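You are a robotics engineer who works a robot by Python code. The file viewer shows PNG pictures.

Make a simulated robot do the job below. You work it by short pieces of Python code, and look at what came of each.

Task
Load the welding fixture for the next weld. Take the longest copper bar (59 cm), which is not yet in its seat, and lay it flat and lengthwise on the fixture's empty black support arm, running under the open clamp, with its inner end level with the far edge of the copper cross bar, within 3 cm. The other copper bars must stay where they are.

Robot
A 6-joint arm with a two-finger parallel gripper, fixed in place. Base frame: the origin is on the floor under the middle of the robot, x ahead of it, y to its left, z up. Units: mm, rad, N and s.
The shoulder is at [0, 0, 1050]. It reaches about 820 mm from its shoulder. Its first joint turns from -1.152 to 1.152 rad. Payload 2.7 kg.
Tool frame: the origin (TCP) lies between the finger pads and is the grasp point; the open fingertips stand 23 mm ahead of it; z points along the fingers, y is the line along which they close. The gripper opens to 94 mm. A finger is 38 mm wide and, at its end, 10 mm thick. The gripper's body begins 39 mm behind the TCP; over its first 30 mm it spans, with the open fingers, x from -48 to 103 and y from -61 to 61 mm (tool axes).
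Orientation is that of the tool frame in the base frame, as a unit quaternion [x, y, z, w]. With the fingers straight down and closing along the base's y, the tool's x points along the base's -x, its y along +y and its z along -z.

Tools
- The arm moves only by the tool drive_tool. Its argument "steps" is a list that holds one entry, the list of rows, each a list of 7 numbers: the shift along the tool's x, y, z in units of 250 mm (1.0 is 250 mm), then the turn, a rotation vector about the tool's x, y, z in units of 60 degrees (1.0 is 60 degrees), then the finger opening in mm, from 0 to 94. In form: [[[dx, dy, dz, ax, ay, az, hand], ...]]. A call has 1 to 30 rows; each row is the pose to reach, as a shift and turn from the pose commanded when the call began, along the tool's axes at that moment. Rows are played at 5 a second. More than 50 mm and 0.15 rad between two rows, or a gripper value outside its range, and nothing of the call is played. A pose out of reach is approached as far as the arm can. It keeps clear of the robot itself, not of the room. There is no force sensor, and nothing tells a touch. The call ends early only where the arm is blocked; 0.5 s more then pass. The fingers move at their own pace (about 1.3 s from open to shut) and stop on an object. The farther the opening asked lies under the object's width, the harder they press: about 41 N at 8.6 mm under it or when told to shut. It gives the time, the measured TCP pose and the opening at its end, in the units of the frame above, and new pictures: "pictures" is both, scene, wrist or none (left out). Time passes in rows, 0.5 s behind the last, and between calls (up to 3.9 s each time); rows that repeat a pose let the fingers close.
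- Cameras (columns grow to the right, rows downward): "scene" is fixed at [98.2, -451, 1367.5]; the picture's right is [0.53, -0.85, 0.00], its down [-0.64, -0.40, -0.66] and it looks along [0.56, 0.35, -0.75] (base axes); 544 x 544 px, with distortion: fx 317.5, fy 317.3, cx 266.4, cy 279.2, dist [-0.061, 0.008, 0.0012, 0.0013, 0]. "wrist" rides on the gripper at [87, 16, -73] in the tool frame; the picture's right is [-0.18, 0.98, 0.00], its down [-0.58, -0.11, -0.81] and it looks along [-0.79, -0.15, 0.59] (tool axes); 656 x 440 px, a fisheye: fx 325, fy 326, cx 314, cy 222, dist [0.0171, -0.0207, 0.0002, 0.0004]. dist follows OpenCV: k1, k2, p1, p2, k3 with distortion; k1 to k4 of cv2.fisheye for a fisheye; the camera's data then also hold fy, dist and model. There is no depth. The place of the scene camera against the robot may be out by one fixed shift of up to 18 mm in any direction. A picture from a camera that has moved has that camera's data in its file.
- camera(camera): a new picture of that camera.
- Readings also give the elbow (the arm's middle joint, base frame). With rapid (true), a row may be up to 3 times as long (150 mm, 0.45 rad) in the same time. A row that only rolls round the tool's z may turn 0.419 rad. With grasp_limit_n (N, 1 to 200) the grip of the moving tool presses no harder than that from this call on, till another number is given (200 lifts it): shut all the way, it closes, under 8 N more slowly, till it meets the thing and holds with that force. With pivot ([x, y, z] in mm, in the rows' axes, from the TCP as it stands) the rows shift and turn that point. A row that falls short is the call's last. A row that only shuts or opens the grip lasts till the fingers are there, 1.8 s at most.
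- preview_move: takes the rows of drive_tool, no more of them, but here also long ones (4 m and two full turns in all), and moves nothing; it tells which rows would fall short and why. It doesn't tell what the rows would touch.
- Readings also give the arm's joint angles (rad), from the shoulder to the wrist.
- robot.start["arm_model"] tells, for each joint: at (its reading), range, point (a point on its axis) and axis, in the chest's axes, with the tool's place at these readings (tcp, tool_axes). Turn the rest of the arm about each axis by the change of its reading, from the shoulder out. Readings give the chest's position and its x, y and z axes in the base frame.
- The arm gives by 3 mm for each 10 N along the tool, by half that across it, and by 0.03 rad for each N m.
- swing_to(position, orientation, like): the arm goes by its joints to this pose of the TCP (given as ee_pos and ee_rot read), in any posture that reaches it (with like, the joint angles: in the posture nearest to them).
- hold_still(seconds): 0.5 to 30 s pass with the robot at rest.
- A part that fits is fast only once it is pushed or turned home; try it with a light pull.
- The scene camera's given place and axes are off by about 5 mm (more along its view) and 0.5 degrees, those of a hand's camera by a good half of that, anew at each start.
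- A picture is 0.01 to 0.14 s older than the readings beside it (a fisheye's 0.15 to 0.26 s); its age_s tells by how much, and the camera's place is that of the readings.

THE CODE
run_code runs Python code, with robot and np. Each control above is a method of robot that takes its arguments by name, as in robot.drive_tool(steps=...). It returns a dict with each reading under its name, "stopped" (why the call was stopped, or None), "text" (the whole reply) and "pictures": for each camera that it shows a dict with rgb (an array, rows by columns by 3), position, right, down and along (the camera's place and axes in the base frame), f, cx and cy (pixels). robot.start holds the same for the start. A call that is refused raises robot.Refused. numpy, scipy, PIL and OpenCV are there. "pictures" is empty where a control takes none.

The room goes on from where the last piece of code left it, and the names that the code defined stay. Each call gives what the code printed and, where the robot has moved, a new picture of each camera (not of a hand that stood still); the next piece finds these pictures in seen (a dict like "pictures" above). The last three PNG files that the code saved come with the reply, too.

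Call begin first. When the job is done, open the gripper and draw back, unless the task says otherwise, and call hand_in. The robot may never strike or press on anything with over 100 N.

Request:
begin()

```text
The code runs in /workdir/runs/start0.
t: 0.0
ee_pos: [424.4, -6.6, 917.6]
ee_rot: [-0.001, 1.0, 0.0, 0.0]
finger_gap: 93.7
joint angles: [-0.098, 0.536, 0.0, 1.881, 0.0, 0.726, 0.096]
elbow: [185.7, 16.9, 1313.2]
chest position: [0.2, 0.6, 1050.5]
chest axes: [[1.0, 0.0, 0.0], [0.0, 1.0, 0.0], [0.0, 0.0, 1.0]]
at 0 s; pictures: scene, wrist
```

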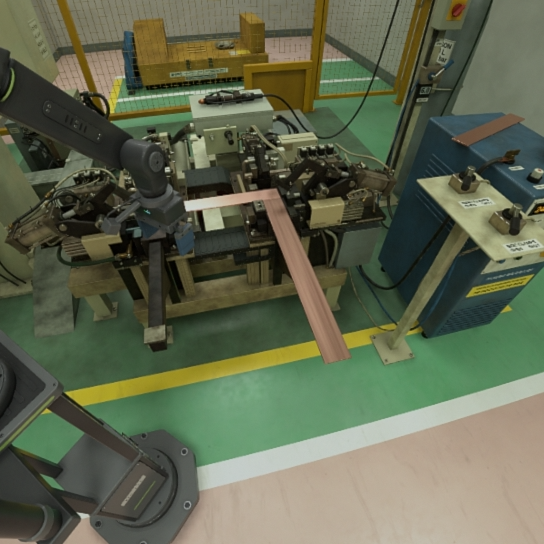

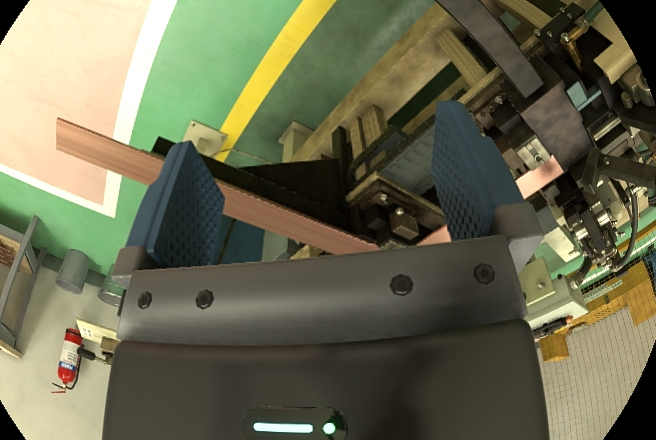

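```python
from PIL import Image
import cv2
print({k:v for k,v in robot.start.items() if k not in('pictures',)})
for k,p in robot.start['pictures'].items():
    print(k,{a:b for a,b in p.items() if a!='rgb'})
s=robot.start['pictures']['scene']['rgb']
Image.fromarray(s).resize((1632,1632),Image.LANCZOS).save('s.png')
Image.fromarray(s[100:380,0:400]).resize((1600,1120),Image.LANCZOS).save('s2.png')
Image.fromarray(robot.start['pictures']['wrist']['rgb']).resize((1640,1100),Image.LANCZOS).save('w.png')
```

```text
{'stopped': None, 'text': 't: 0.0\nee_pos: [424.4, -6.6, 917.6]\nee_rot: [-0.001, 1.0, 0.0, 0.0]\nfinger_gap: 93.7\njoint angles: [-0.098, 0.536, 0.0, 1.881, 0.0, 0.726, 0.096]\nelbow: [185.7, 16.9, 1313.2]\nchest position: [0.2, 0.6, 1050.5]\nchest axes: [[1.0, 0.0, 0.0], [0.0, 1.0, 0.0], [0.0, 0.0, 1.0]]', 't': 0.0, 'ee_pos': [424.4, -6.6, 917.6], 'ee_rot': [-0.001, 1.0, 0.0, 0.0], 'finger_gap': 93.7, 'joint angles': [-0.098, 0.536, 0.0, 1.881, 0.0, 0.726, 0.096], 'elbow': [185.7, 16.9, 1313.2], 'chest position': [0.2, 0.6, 1050.5], 'chest axes': [[1.0, 0.0, 0.0], [0.0, 1.0, 0.0], [0.0, 0.0, 1.0]], 'arm_model': {'at': [-0.09687, 0.53564, 0.0, 1.88059, 0.00017, 0.72588, 0.09564], 'range': [[-1.11701, 1.11701], [-1.46608, 2.05949], [0.0, 0.0], [0.03491, 2.56563], [-2.86234, 2.86234], [-2.00713, 2.00713], [-3.00197, 3.00197]], 'point': [[0.0, 0.0, -117.0], [0.0, 0.0, 0.0], [48.8, 4.7, 82.6], [186.7, 18.1, 260.8], [275.3, 26.8, 202.9], [423.7, -7.7, 40.1], [423.7, -7.6, -24.9]], 'axis': [[0.0, 0.0, -1.0], [-0.0967, 0.9953, 0.0], [0.0, 0.0, 0.0], [-0.0967, 0.9953, 0.0], [0.6603, 0.0642, -0.7482], [-0.0965, 0.9953, 0.0002], [-0.0005, 0.0001, -1.0]], 'slides': [False, False, False, False, False, False, False], 'tcp': [423.6, -7.6, -131.9], 'tool_axes': [[-1.0, -0.001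, 0.0005], [-0.001, 1.0, 0.0001], [-0.0005, 0.0001, -1.0]]}}
scene {'position': array([  98.2, -451. , 1367.5]), 'right': array([ 0.5314, -0.8471,  0.    ]), 'down': array([-0.6375, -0.3999, -0.6585]), 'along': array([ 0.5578,  0.3499, -0.7526]), 'f': 317.5, 'cx': 266.4, 'cy': 279.2, 'fy': 317.3, 'dist': array([-0.061 ,  0.008 ,  0.0012,  0.0013,  0.    ]), 'model': 'radial', 'age_s': 0.038}
wrist {'position': array([336.5,   8.4, 991.6]), 'right': array([0.1817, 0.9834, 0.0023]), 'down': array([ 0.5815, -0.1094,  0.8062]), 'along': array([ 0.793 , -0.1452, -0.5917]), 'f': 325.0, 'cx': 314.0, 'cy': 222.0, 'fy': 326.0, 'dist': array([ 0.0171, -0.0207,  0.0002,  0.0004]), 'model': 'fisheye', 'age_s': 0.174}
at 0 s; pictures: s.png, s2.png, w.png
```

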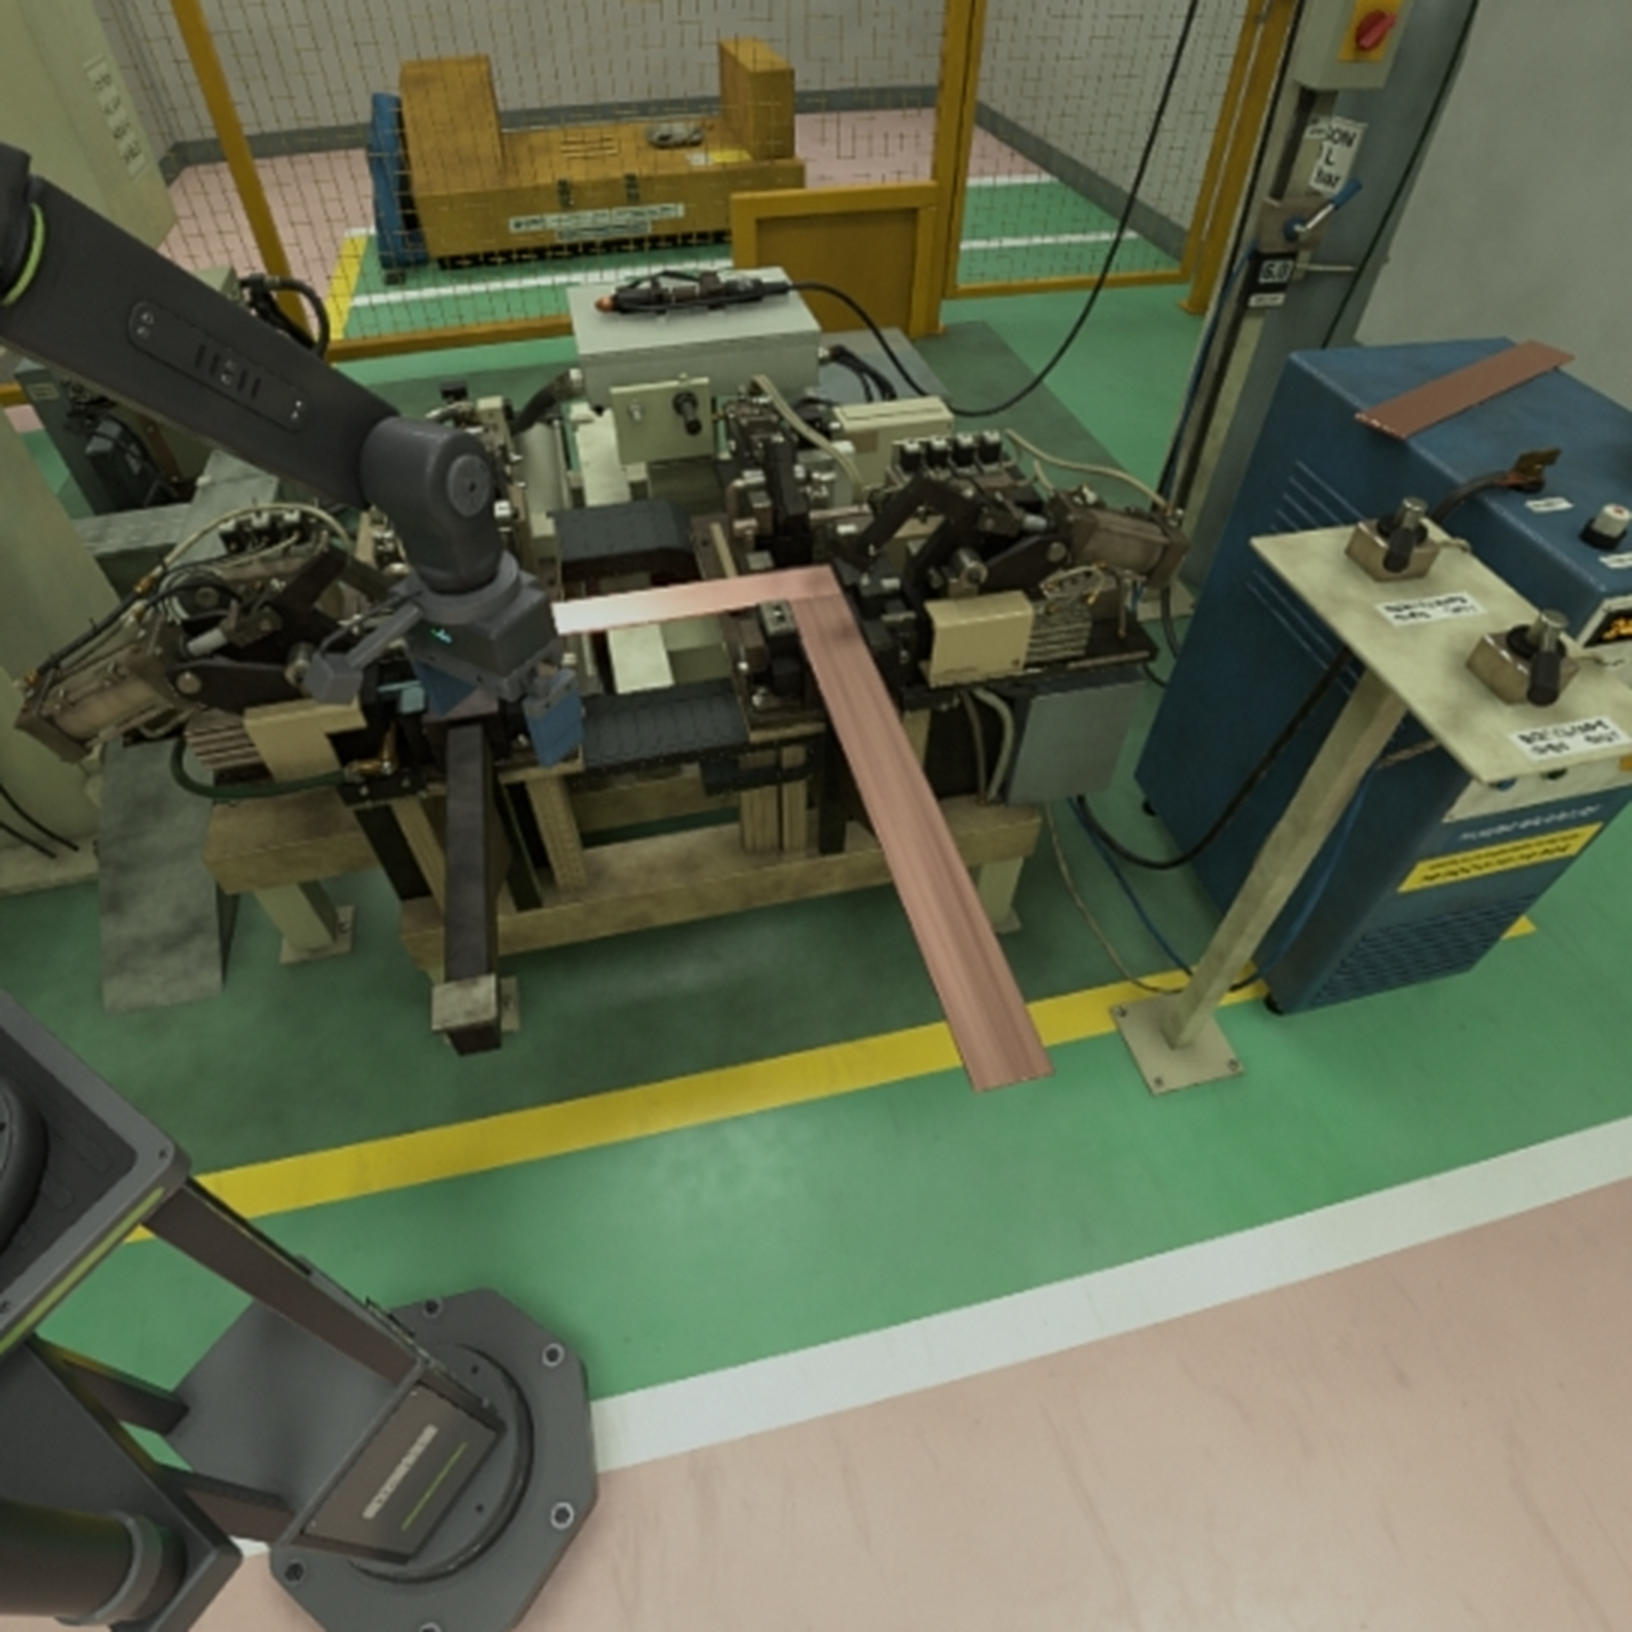

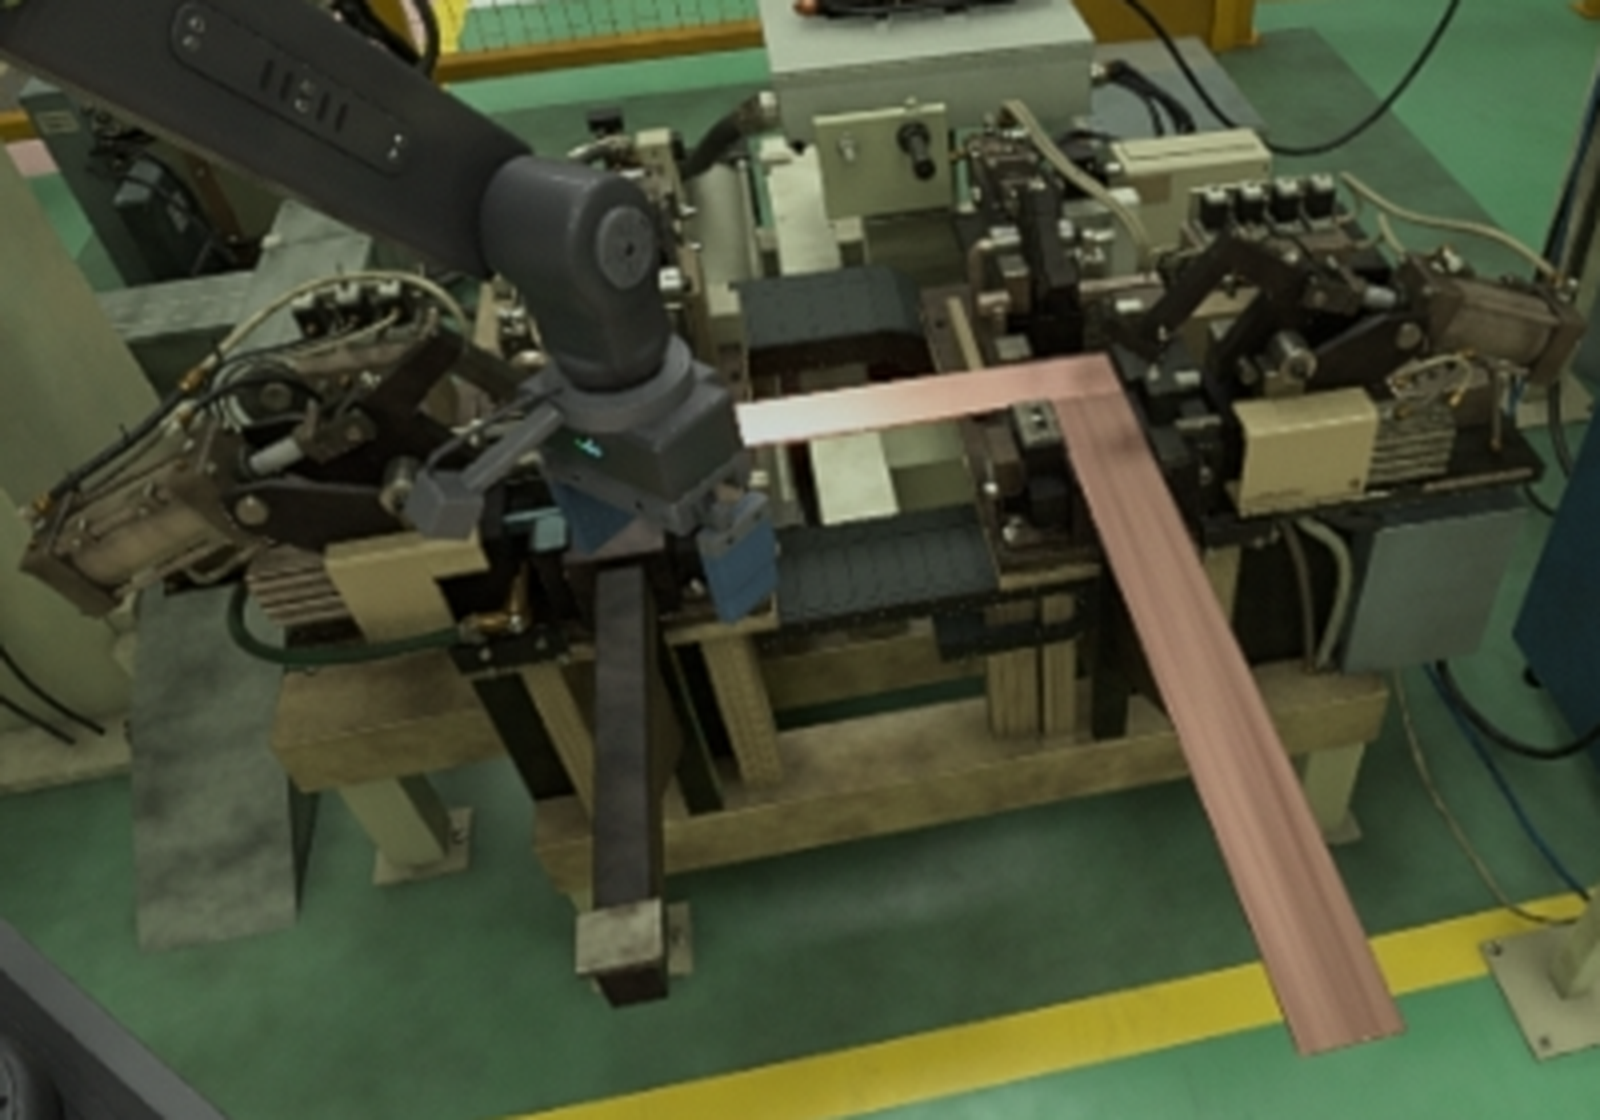

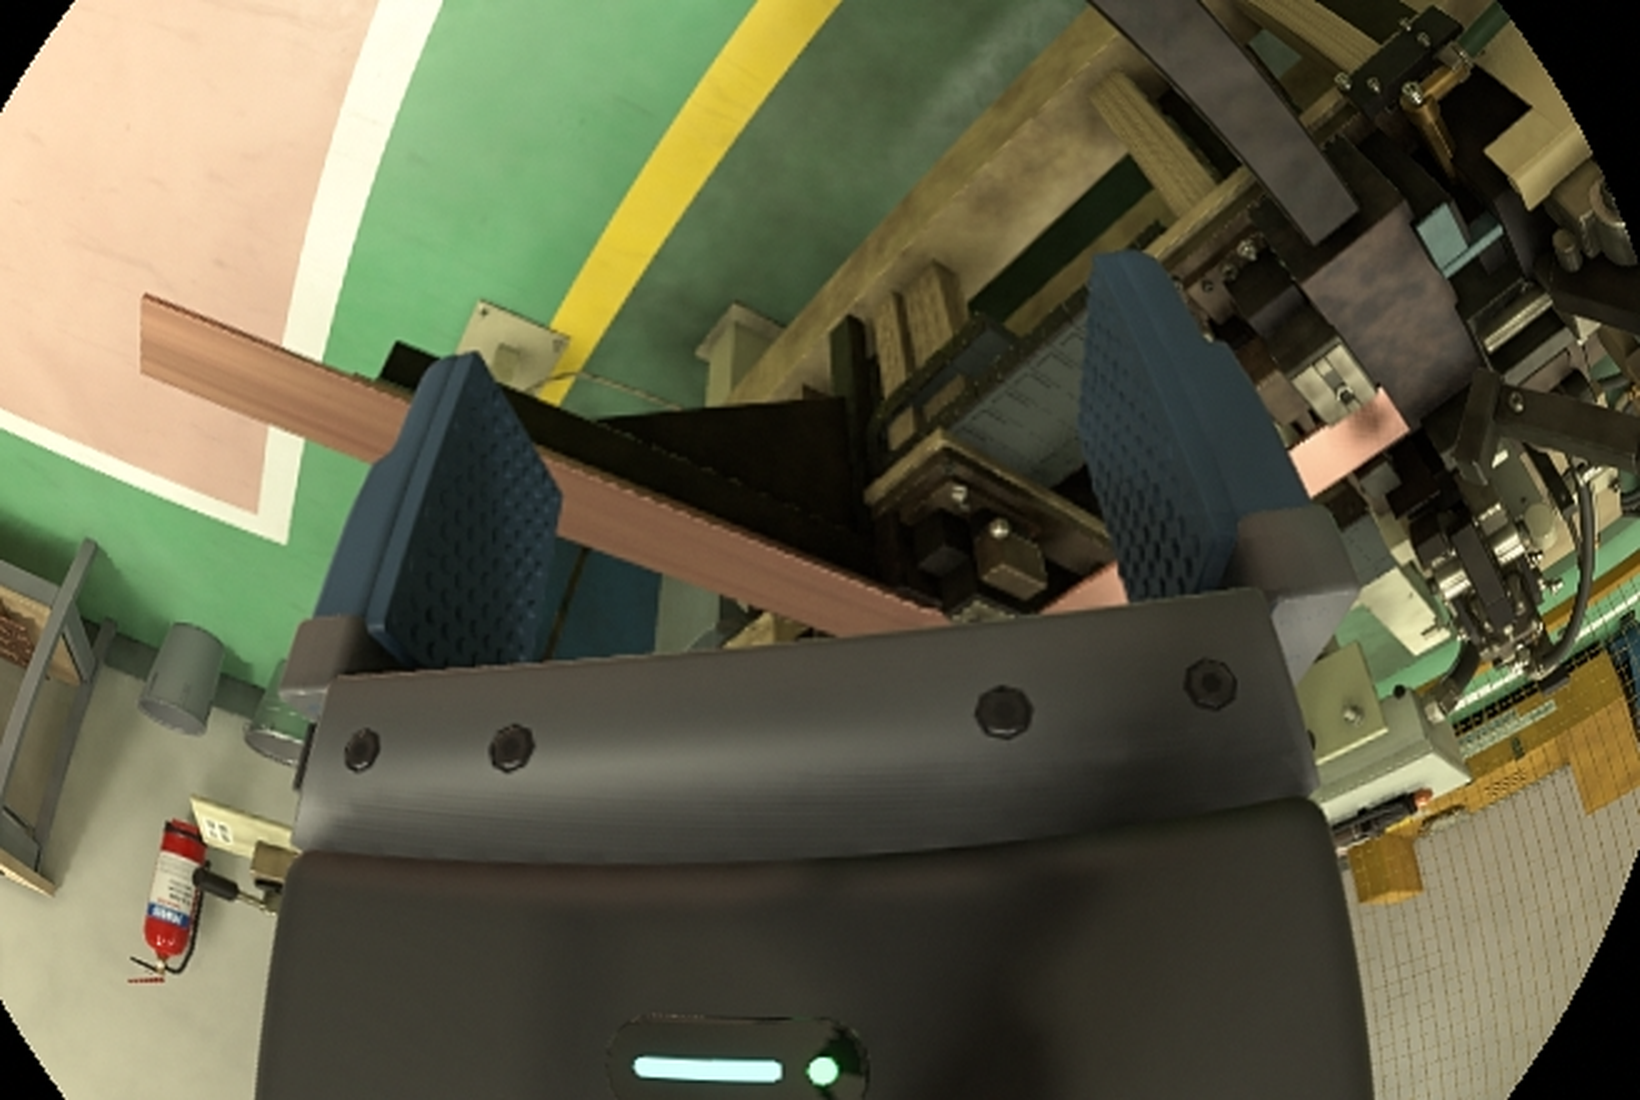

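```python
from scipy.spatial.transform import Rotation as Rot
def ray(p,u,v):
    K=np.array([[p['f'],0,p['cx']],[0,p.get('fy',p['f']),p['cy']],[0,0,1.]])
    pt=np.array([[[u,v]]],float)
    if p['model']=='fisheye':
        x=(u-p['cx'])/p['f']; y=(v-p['cy'])/p['fy']; td=np.hypot(x,y); th=td; k=p['dist']
        for i in range(30):
            f=th*(1+k[0]*th**2+k[1]*th**4+k[2]*th**6+k[3]*th**8)-td
            th-=f/(1+3*k[0]*th**2+5*k[1]*th**4+7*k[2]*th**6+9*k[3]*th**8)
        d=np.array([np.sin(th)*x/max(td,1e-9),np.sin(th)*y/max(td,1e-9),np.cos(th)])
    else:
        q=cv2.undistortPoints(pt,K,np.array(p['dist']))[0,0]; d=np.array([q[0],q[1],1])
    d=d[0]*np.array(p['right'])+d[1]*np.array(p['down'])+d[2]*np.array(p['along'])
    return np.array(p['position'],float),d/np.linalg.norm(d)
def proj(p,X):
    X=np.atleast_2d(np.array(X,float))-np.array(p['position'])
    c=np.stack([X@np.array(p['right']),X@np.array(p['down']),X@np.array(p['along'])],1)
    k=p['dist']
    if p['model']=='fisheye':
        r=np.hypot(c[:,0],c[:,1]); th=np.arctan2(r,c[:,2]); td=th*(1+k[0]*th**2+k[1]*th**4+k[2]*th**6+k[3]*th**8)
        x=c[:,0]/np.maximum(r,1e-9)*td; y=c[:,1]/np.maximum(r,1e-9)*td
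    else:
        x0=c[:,0]/c[:,2]; y0=c[:,1]/c[:,2]; r2=x0**2+y0**2
        f=1+k[0]*r2+k[1]*r2**2+k[4]*r2**3
        x=x0*f+2*k[2]*x0*y0+k[3]*(r2+2*x0**2); y=y0*f+k[2]*(r2+2*y0**2)+2*k[3]*x0*y0
    return np.stack([x*p['f']+p['cx'],y*p['fy']+p['cy']],1)
def tri(obs):
    A=np.zeros((3,3));b=np.zeros(3);rs=[]
    for p,u,v in obs:
        o,d=ray(p,u,v);M=np.eye(3)-np.outer(d,d);A+=M;b+=M@o;rs.append((o,M))
    X=np.linalg.solve(A,b)
    return X.round(1),[round(float(np.linalg.norm(M@(X-o))),1) for o,M in rs]
def onz(p,u,v,z):
    o,d=ray(p,u,v);return (o+d*(z-o[2])/d[2]).round(1)
S0=robot.start['pictures']['scene'];W0=robot.start['pictures']['wrist']
def c3(x,s): return (x+.5)/s-.5
print(tri([(S0,c3(975,3),c3(1090,3)),(W0,c3(145,2.5),c3(294,2.5))]))
print(tri([(S0,c3(1053,3),c3(1073,3)),(W0,c3(141,2.5),c3(373,2.5))]))
for z in (750,800,850):
    print(z,[onz(S0,c3(a,3),c3(b,3),z) for a,b in [(975,1090),(1053,1073),(830,566),(790,600),(555,605),(465,1000),(465,728)]])
    print('  w',[onz(W0,c3(a,2.5),c3(b,2.5),z) for a,b in [(145,294),(141,373),(1382,389),(1409,428),(1313,243),(1358,210)]])
for z in (700,800,900):
    print(z,[onz(S0,c3(a,3),c3(b,3),z) for a,b in [(1357,417),(1402,437),(1533,342),(1573,358)]])
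```

```text
(array([ 461.3, -384.7,  667.9]), [3.5, 3.5])
(array([ 507.6, -432.2,  670.2]), [2.7, 2.7])
750 [array([ 422.2, -392.6,  750. ]), array([ 463.5, -434.4,  750. ]), array([929.9,  30.1, 750. ]), array([848.1,  32.9, 750. ]), array([703.3, 250.1, 750. ]), array([283.6, -35.1, 750. ]), array([504. , 187.4, 750. ])]
  w [array([ 426.9, -283.2,  750. ]), array([ 462.8, -321.3,  750. ]), array([582.9, 246. , 750. ]), array([611.8, 276.3, 750. ]), array([501. , 181.6, 750. ]), array([485.4, 199.4, 750. ])]
800 [array([ 396. , -397.4,  800. ]), array([ 433.9, -435.7,  800. ]), array([862.6,  -8.8, 800. ]), array([787.4,  -6.3, 800. ]), array([654.3, 193.3, 800. ]), array([268.6, -68.8, 800. ]), array([471.2, 135.7, 800. ])]
  w [array([ 408.2, -222.9,  800. ]), array([ 436.7, -253. ,  800. ]), array([531.9, 196.9, 800. ]), array([554.9, 220.9, 800. ]), array([466.9, 145.8, 800. ]), array([454.6, 159.9, 800. ])]
850 [array([ 369.7, -402.1,  850. ]), array([ 404.4, -437.1,  850. ]), array([795.2, -47.8, 850. ]), array([726.7, -45.5, 850. ]), array([605.3, 136.5, 850. ]), array([ 253.6, -102.5,  850. ]), array([438.3,  84. , 850. ])]
  w [array([ 389.5, -162.5,  850. ]), array([ 410.5, -184.8,  850. ]), array([480.9, 147.7, 850. ]), array([497.9, 165.4, 850. ]), array([432.9, 109.9, 850. ]), array([423.7, 120.3, 850. ])]
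700 [array([1830.9, -418. ,  700. ]), array([1799.4, -491.9,  700. ]), array([2388.7, -647.9,  700. ]), array([2351.6, -718.9,  700. ])]
800 [array([1571.3, -422.9,  800. ]), array([1544.5, -485.8,  800. ]), array([2045.5, -618.4,  800. ]), array([2014. , -678.8,  800. ])]
900 [array([1311.7, -427.9,  900. ]), array([1289.7, -479.7,  900. ]), array([1702.4, -588.9,  900. ]), array([1676.4, -638.6,  900. ])]
at 0 s; pictures: none, as the robot has not moved
```

```python
from scipy.spatial.transform import Slerp
last=robot.start
cmdP=np.array(last['ee_pos'],float); cmdR=Rot.from_quat(last['ee_rot']); grip=94
RD=Rot.from_quat([0,1,0,0])
def Rz(deg): return Rot.from_euler('z',deg,degrees=True)
def mkrows(P,R,g,step=30,astep=0.1,hold=0):
    P=np.array(P,float)
    dp=cmdR.inv().apply(P-cmdP); dr=(cmdR.inv()*R).as_rotvec()
    n=int(max(1,np.ceil(np.linalg.norm(dp)/step),np.ceil(np.linalg.norm(dr)/astep)))
    rows=[[float(a) for a in list(dp*i/n/250)+list(dr*i/n/(np.pi/3))+[g]] for i in range(1,n+1)]
    return rows+[rows[-1]]*hold
def show(r):
    print({k:r[k] for k in('t','ee_pos','ee_rot','finger_gap','joint angles','stopped')})
def move(P,R=None,g=None,step=30,astep=0.1,hold=0,pics=None,quiet=False,**kw):
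    global cmdP,cmdR,grip,last
    if R is None:R=cmdR
    if g is None:g=grip
    P=np.array(P,float)
    while True:
        rows=mkrows(P,R,g,step,astep,hold)
        done=len(rows)<=30
        if not done:
            rows=mkrows(P,R,g,step,astep,0)[:25]
        a=dict(steps=[rows],**kw)
        if pics and done:a['pictures']=pics
        r=robot.drive_tool(**a); last=r; grip=g
        e=np.array(rows[-1])
        cmdP=cmdP+cmdR.apply(e[:3]*250); cmdR=cmdR*Rot.from_rotvec(e[3:6]*np.pi/3)
        err=np.linalg.norm(np.array(r['ee_pos'])-cmdP)
        if r['stopped'] or err>12:
            print('!!',err,r['text'])
            cmdP=np.array(r['ee_pos'],float);cmdR=Rot.from_quat(r['ee_rot'])
            return r
        if done:break
    if not quiet:
        show(r);print('  err',(np.array(r['ee_pos'])-cmdP).round(1),np.degrees((Rot.from_quat(r['ee_rot'])*cmdR.inv()).as_rotvec()).round(2))
    return r
def prev(P,R,g=94):
    rows=mkrows(P,R,g,1e4,10)
    print(robot.preview_move(steps=[rows])['text'])
def snap(c):
    robot.hold_still(seconds=0.5)
    return robot.camera(camera=c)['pictures'][c]
def save(p,name,box=None,s=2.5,gam=1.0):
    im=p['rgb']
    if box: im=im[box[1]:box[3],box[0]:box[2]]
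    if gam!=1: im=(255*(im/255.)**gam).astype(np.uint8)
    Image.fromarray(im).resize((int(im.shape[1]*s),int(im.shape[0]*s)),Image.LANCZOS).save(name)
print(proj(S0,cmdP)*3)
prev([400,0,1100],RD)
r=move([400,0,1100],RD)
W1=snap('wrist');S1=snap('scene')
save(W1,'w.png');save(S1,'s.png',(0,100,400,380),4,0.8)
```

```text
[[515.33629598 712.7855685 ]]
every row is in reach
{'t': 1.9, 'ee_pos': [399.7, -0.9, 1101.6], 'ee_rot': [-0.001, 1.0, 0.0, 0.0], 'finger_gap': 93.7, 'joint angles': [-0.12, 0.185, 0.0, 1.747, 0.0, 1.21, 0.119], 'stopped': None}
  err [-0.3 -0.9  1.6] [0.   0.   0.11]
at 3 s; pictures: scene, wrist, w.png, s.png
```

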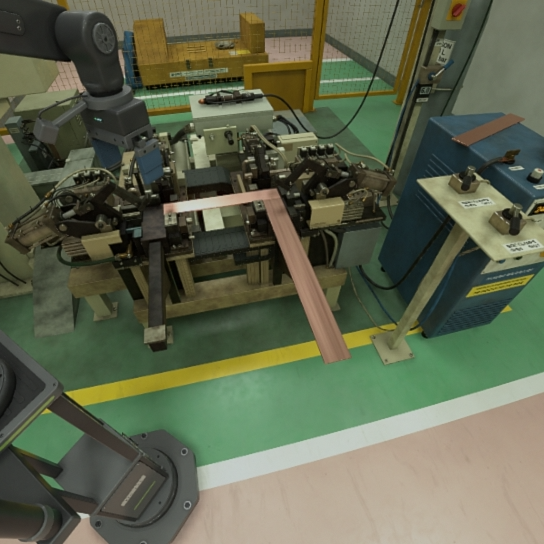

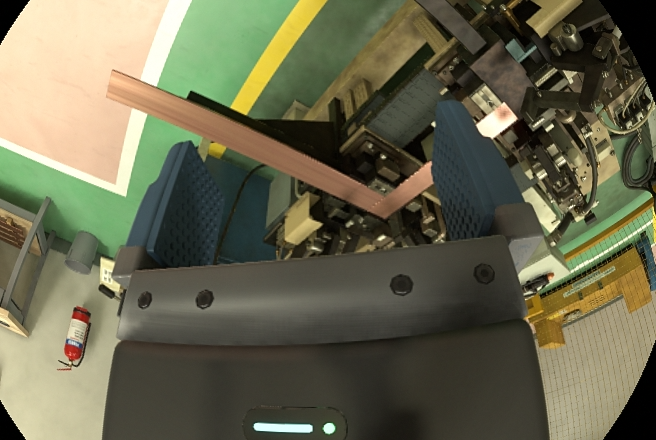

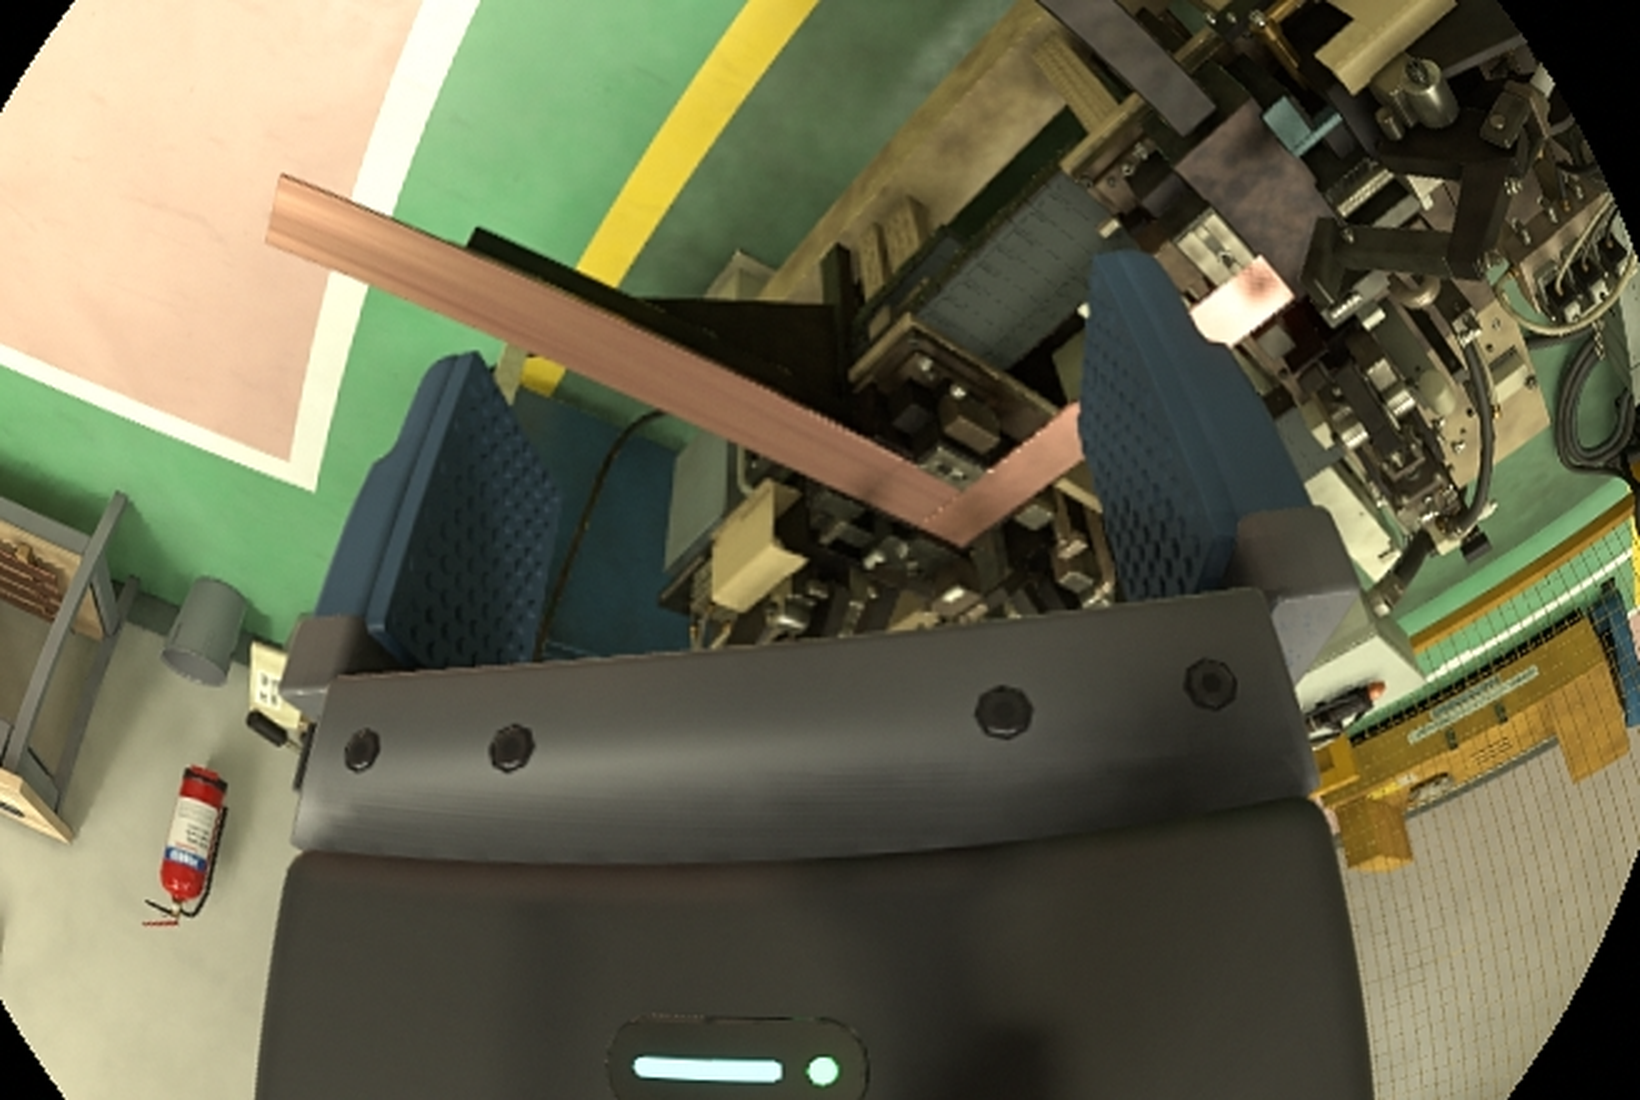

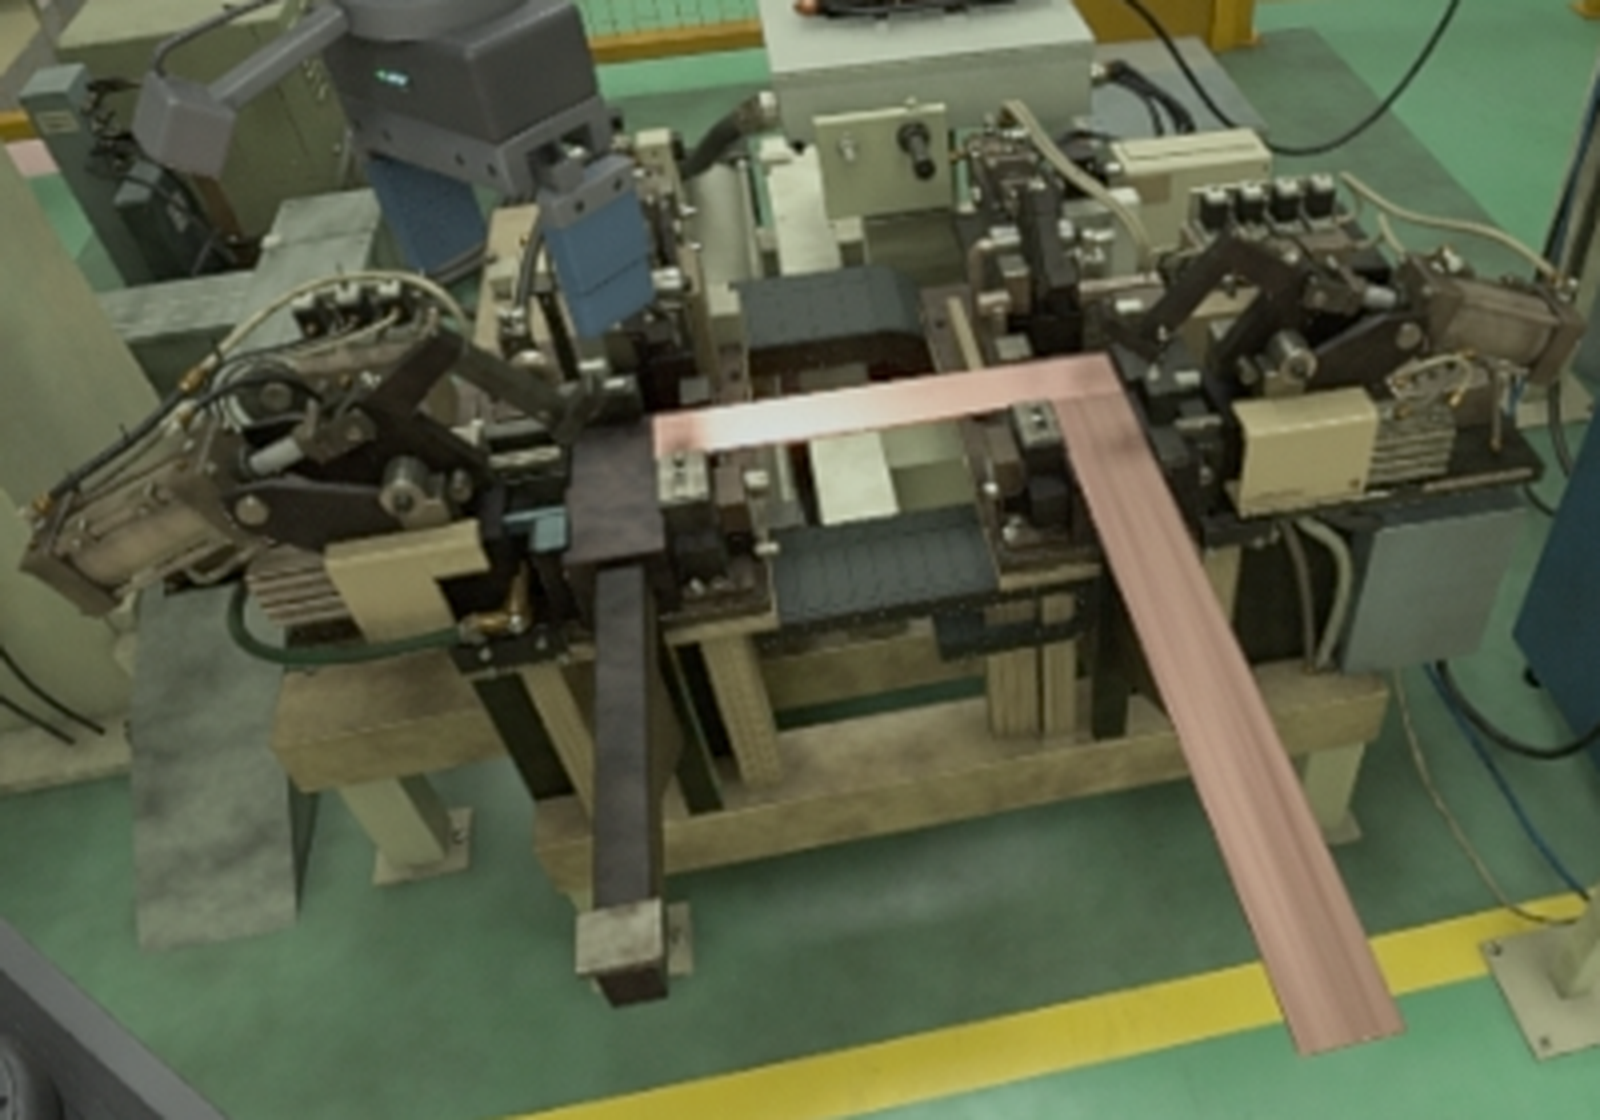

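```python
def o(p,x,y,s=2.5,x0=0,y0=0): return (p,c3(x,s)+x0,c3(y,s)+y0)
def s4(x,y): return o(S1,x,y,4,0,100)
print('right bar outer L',tri([s4(1299,1053),o(W0,145,294),o(W1,282,175)]))
print('right bar outer R',tri([s4(1404,1029),o(W0,141,373),o(W1,266,243)]))
print('far right corner',tri([s4(1105,354),o(W1,963,547)]))
print('inner corner',tri([s4(1055,400),o(W1,957,492)]))
print('cross left near',tri([s4(656,455),o(W0,1382,389),o(W1,1262,255)]))
print('cross left far',tri([s4(653,414),o(W0,1409,428),o(W1,1295,296)]))
print('arm inner R',tri([s4(642,567),o(W0,1313,243),o(W1,1184,135)]))
print('arm inner L',tri([s4(596,572),o(W0,1358,210),o(W1,1215,107)]))
```

```text
right bar outer L (array([ 458.7, -384.3,  670.1]), [4.8, 3.1, 3.5])
right bar outer R (array([ 505.5, -431.7,  672.2]), [4.4, 2.6, 3.2])
far right corner (array([998.1,  74.8, 686.8]), [10.3, 10.3])
inner corner (array([899.1,  68.6, 695.6]), [10.2, 10.2])
cross left near (array([650.5, 312.6, 695.2]), [11.8, 10.0, 3.1])
cross left far (array([692.3, 355.6, 693.2]), [14.4, 12.1, 2.7])
arm inner R (array([552.8, 237.3, 683.9]), [6.5, 7.7, 3.0])
arm inner L (array([524.8, 253. , 694.7]), [5.3, 8.0, 3.0])
at 3 s; pictures: none, as the robot has not moved
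```

```python
r=move([380,50,1100],Rz(50)*RD)
W2=snap('wrist');save(W2,'w2.png')
r=move([380,100,1100],Rz(115)*RD)
W3=snap('wrist');save(W3,'w3.png')
```

```text
{'t': 5.1, 'ee_pos': [378.5, 48.6, 1101.1], 'ee_rot': [-0.42, 0.908, -0.001, 0.0], 'finger_gap': 93.7, 'joint angles': [-0.257, 0.131, 0.0, 1.813, -0.003, 1.196, -0.613], 'stopped': None}
  err [-1.5 -1.4  1.1] [-0.1  -0.05 -0.35]
{'t': 8.4, 'ee_pos': [379.5, 99.4, 1100.1], 'ee_rot': [0.845, -0.535, 0.001, 0.0], 'finger_gap': 93.7, 'joint angles': [-0.382, 0.164, 0.0, 1.775, -0.002, 1.204, -1.628], 'stopped': None}
  err [-0.5 -0.6  0.1] [-0.06 -0.1   0.32]
at 9 s; pictures: scene, wrist, w2.png, w3.png
```

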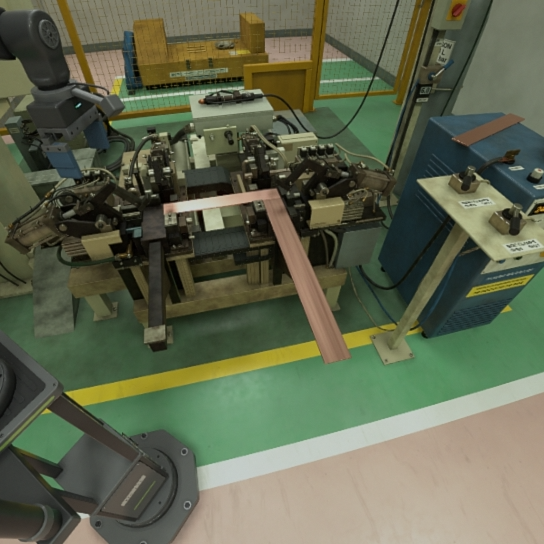

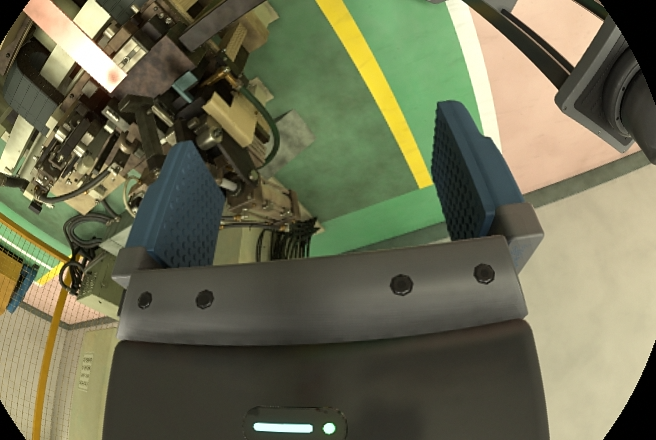

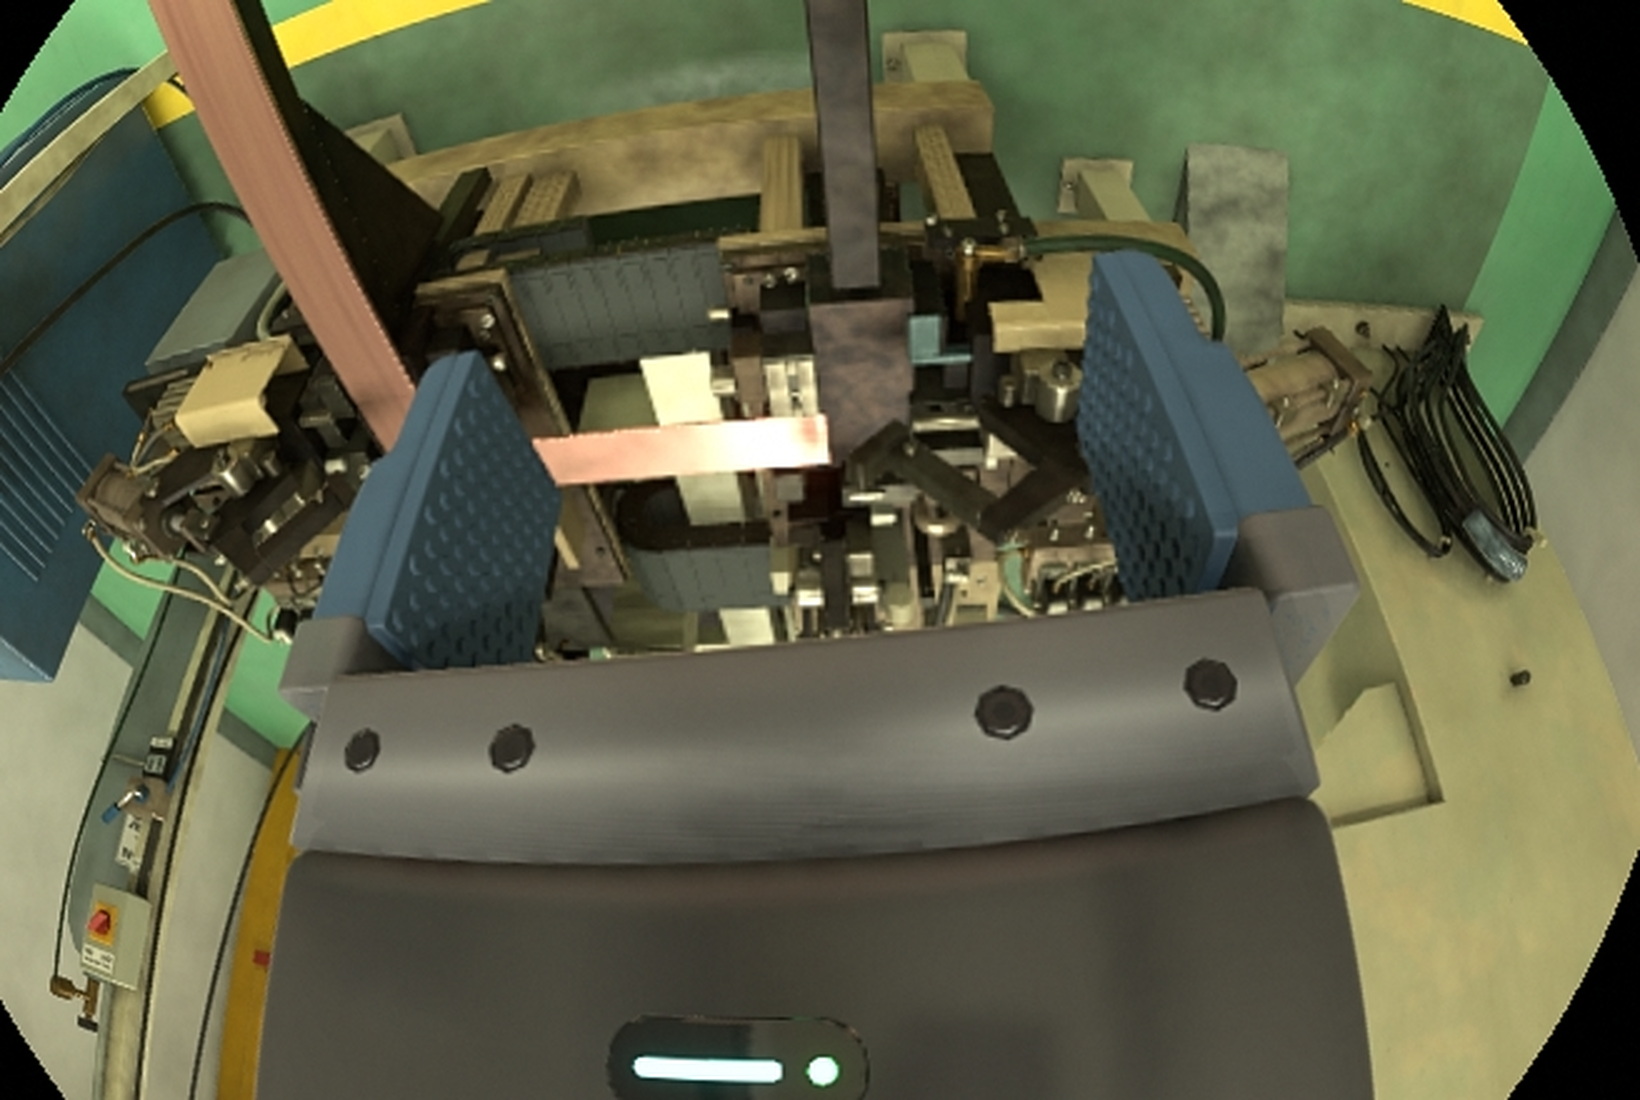

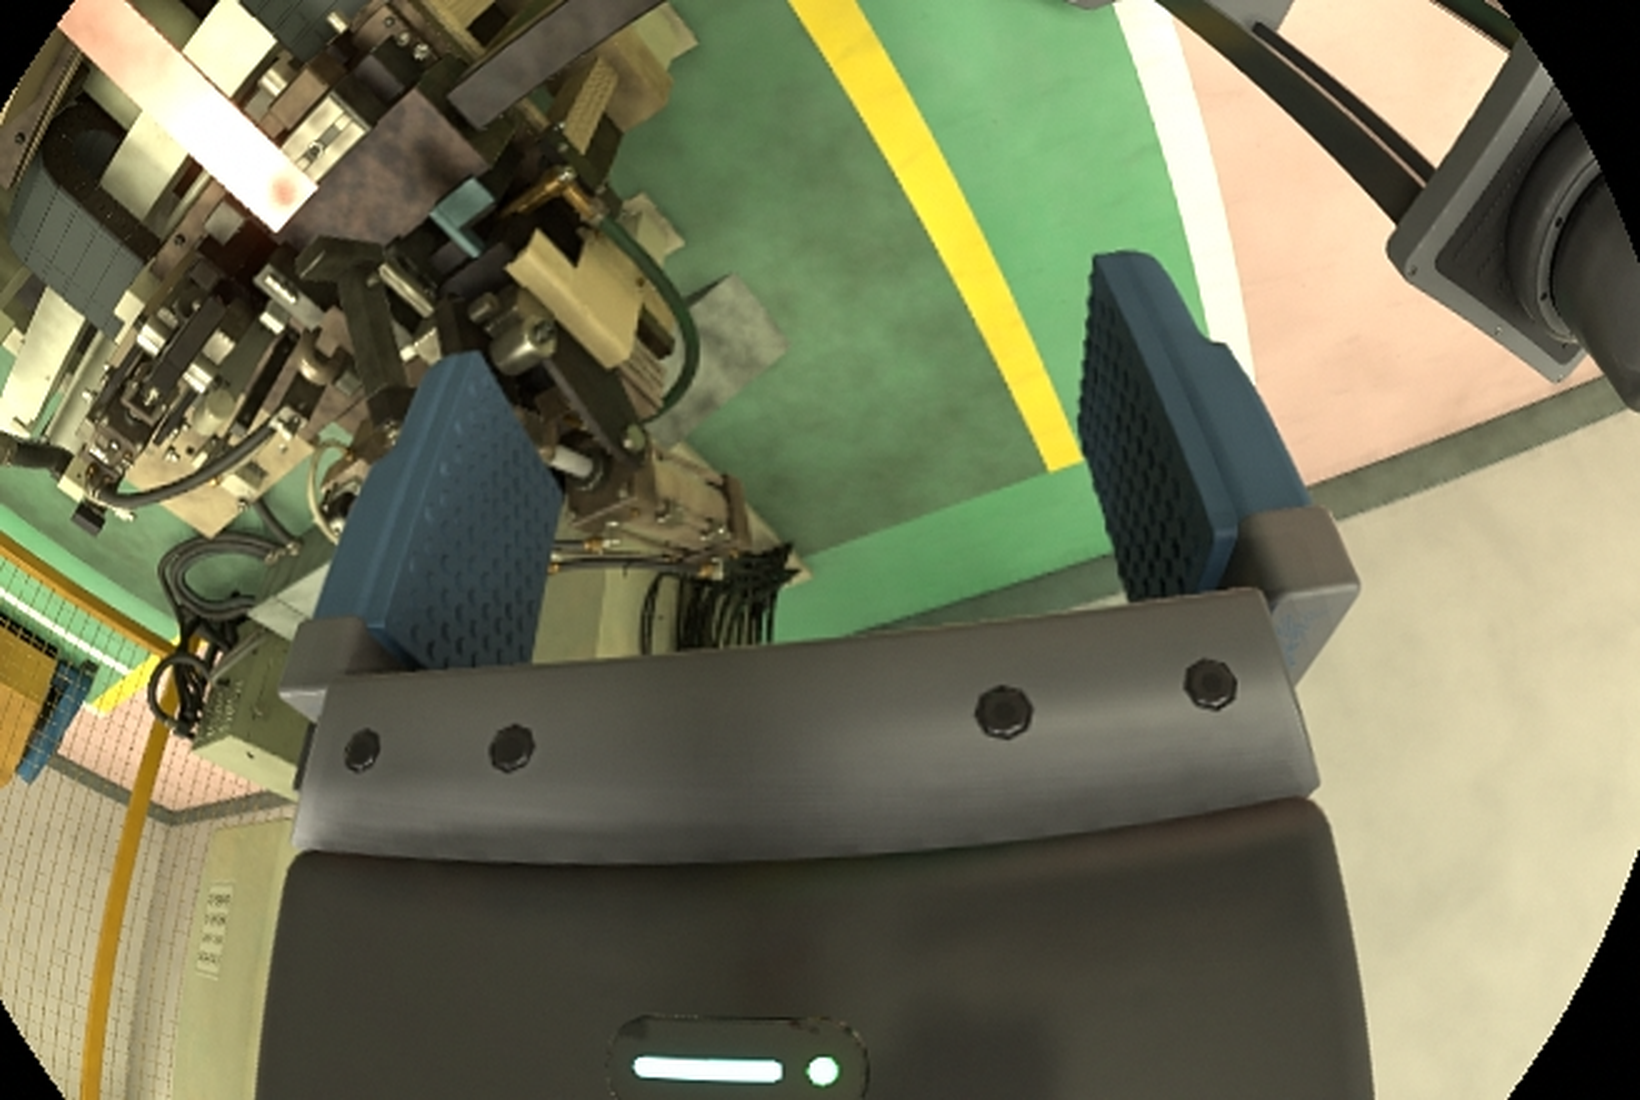

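```python
print('cross left near',tri([o(W0,1382,389),o(W1,1262,255),o(W2,826,415),o(W3,318,187)]))
print('cross left far',tri([o(W0,1409,428),o(W1,1295,296),o(W2,830,463),o(W3,275,233)]))
print('arm inner R',tri([o(W0,1313,243),o(W1,1184,135),o(W2,832,288),o(W3,447,95)]))
print('arm inner L',tri([o(W0,1358,210),o(W1,1215,107),o(W2,879,287),o(W3,478,129)]))
print('right bar outer L',tri([o(W0,145,294),o(W1,282,175)]))
print('right bar outer R',tri([o(W0,141,373),o(W1,266,243)]))
r=move([400,-100,1100],Rz(30)*RD)
r=move([430,-330,1050],Rz(40)*RD)
W4=snap('wrist');save(W4,'w2.png');S2=snap('scene')
```

```text
cross left near (array([678.5, 335.5, 654.3]), [3.3, 4.0, 3.6, 6.0])
cross left far (array([728.9, 386. , 646.2]), [3.9, 3.1, 3.5, 5.5])
arm inner R (array([580.4, 260.7, 633. ]), [4.1, 4.6, 3.8, 5.1])
arm inner L (array([554. , 283.6, 637.9]), [3.6, 3.2, 1.9, 5.4])
right bar outer L (array([ 461. , -397.4,  655.5]), [1.2, 1.2])
right bar outer R (array([ 507.7, -441.8,  661.8]), [1.3, 1.3])
{'t': 12.4, 'ee_pos': [400.5, -100.5, 1098.8], 'ee_rot': [-0.256, 0.967, 0.001, 0.0], 'finger_gap': 93.7, 'joint angles': [0.131, 0.229, 0.0, 1.696, 0.002, 1.218, -0.649], 'stopped': None}
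  err [ 0.5 -0.5 -1.2] [ 0.11  0.03 -0.34]
{'t': 14.6, 'ee_pos': [428.7, -331.5, 1051.2], 'ee_rot': [-0.342, 0.94, 0.002, 0.001], 'finger_gap': 93.7, 'joint angles': [0.569, 0.679, 0.0, 1.161, 0.003, 1.302, -1.269], 'stopped': None}
  err [-1.3 -1.5  1.2] [ 0.25 -0.03 -0.01]
at 16 s; pictures: scene, wrist, w2.png
```

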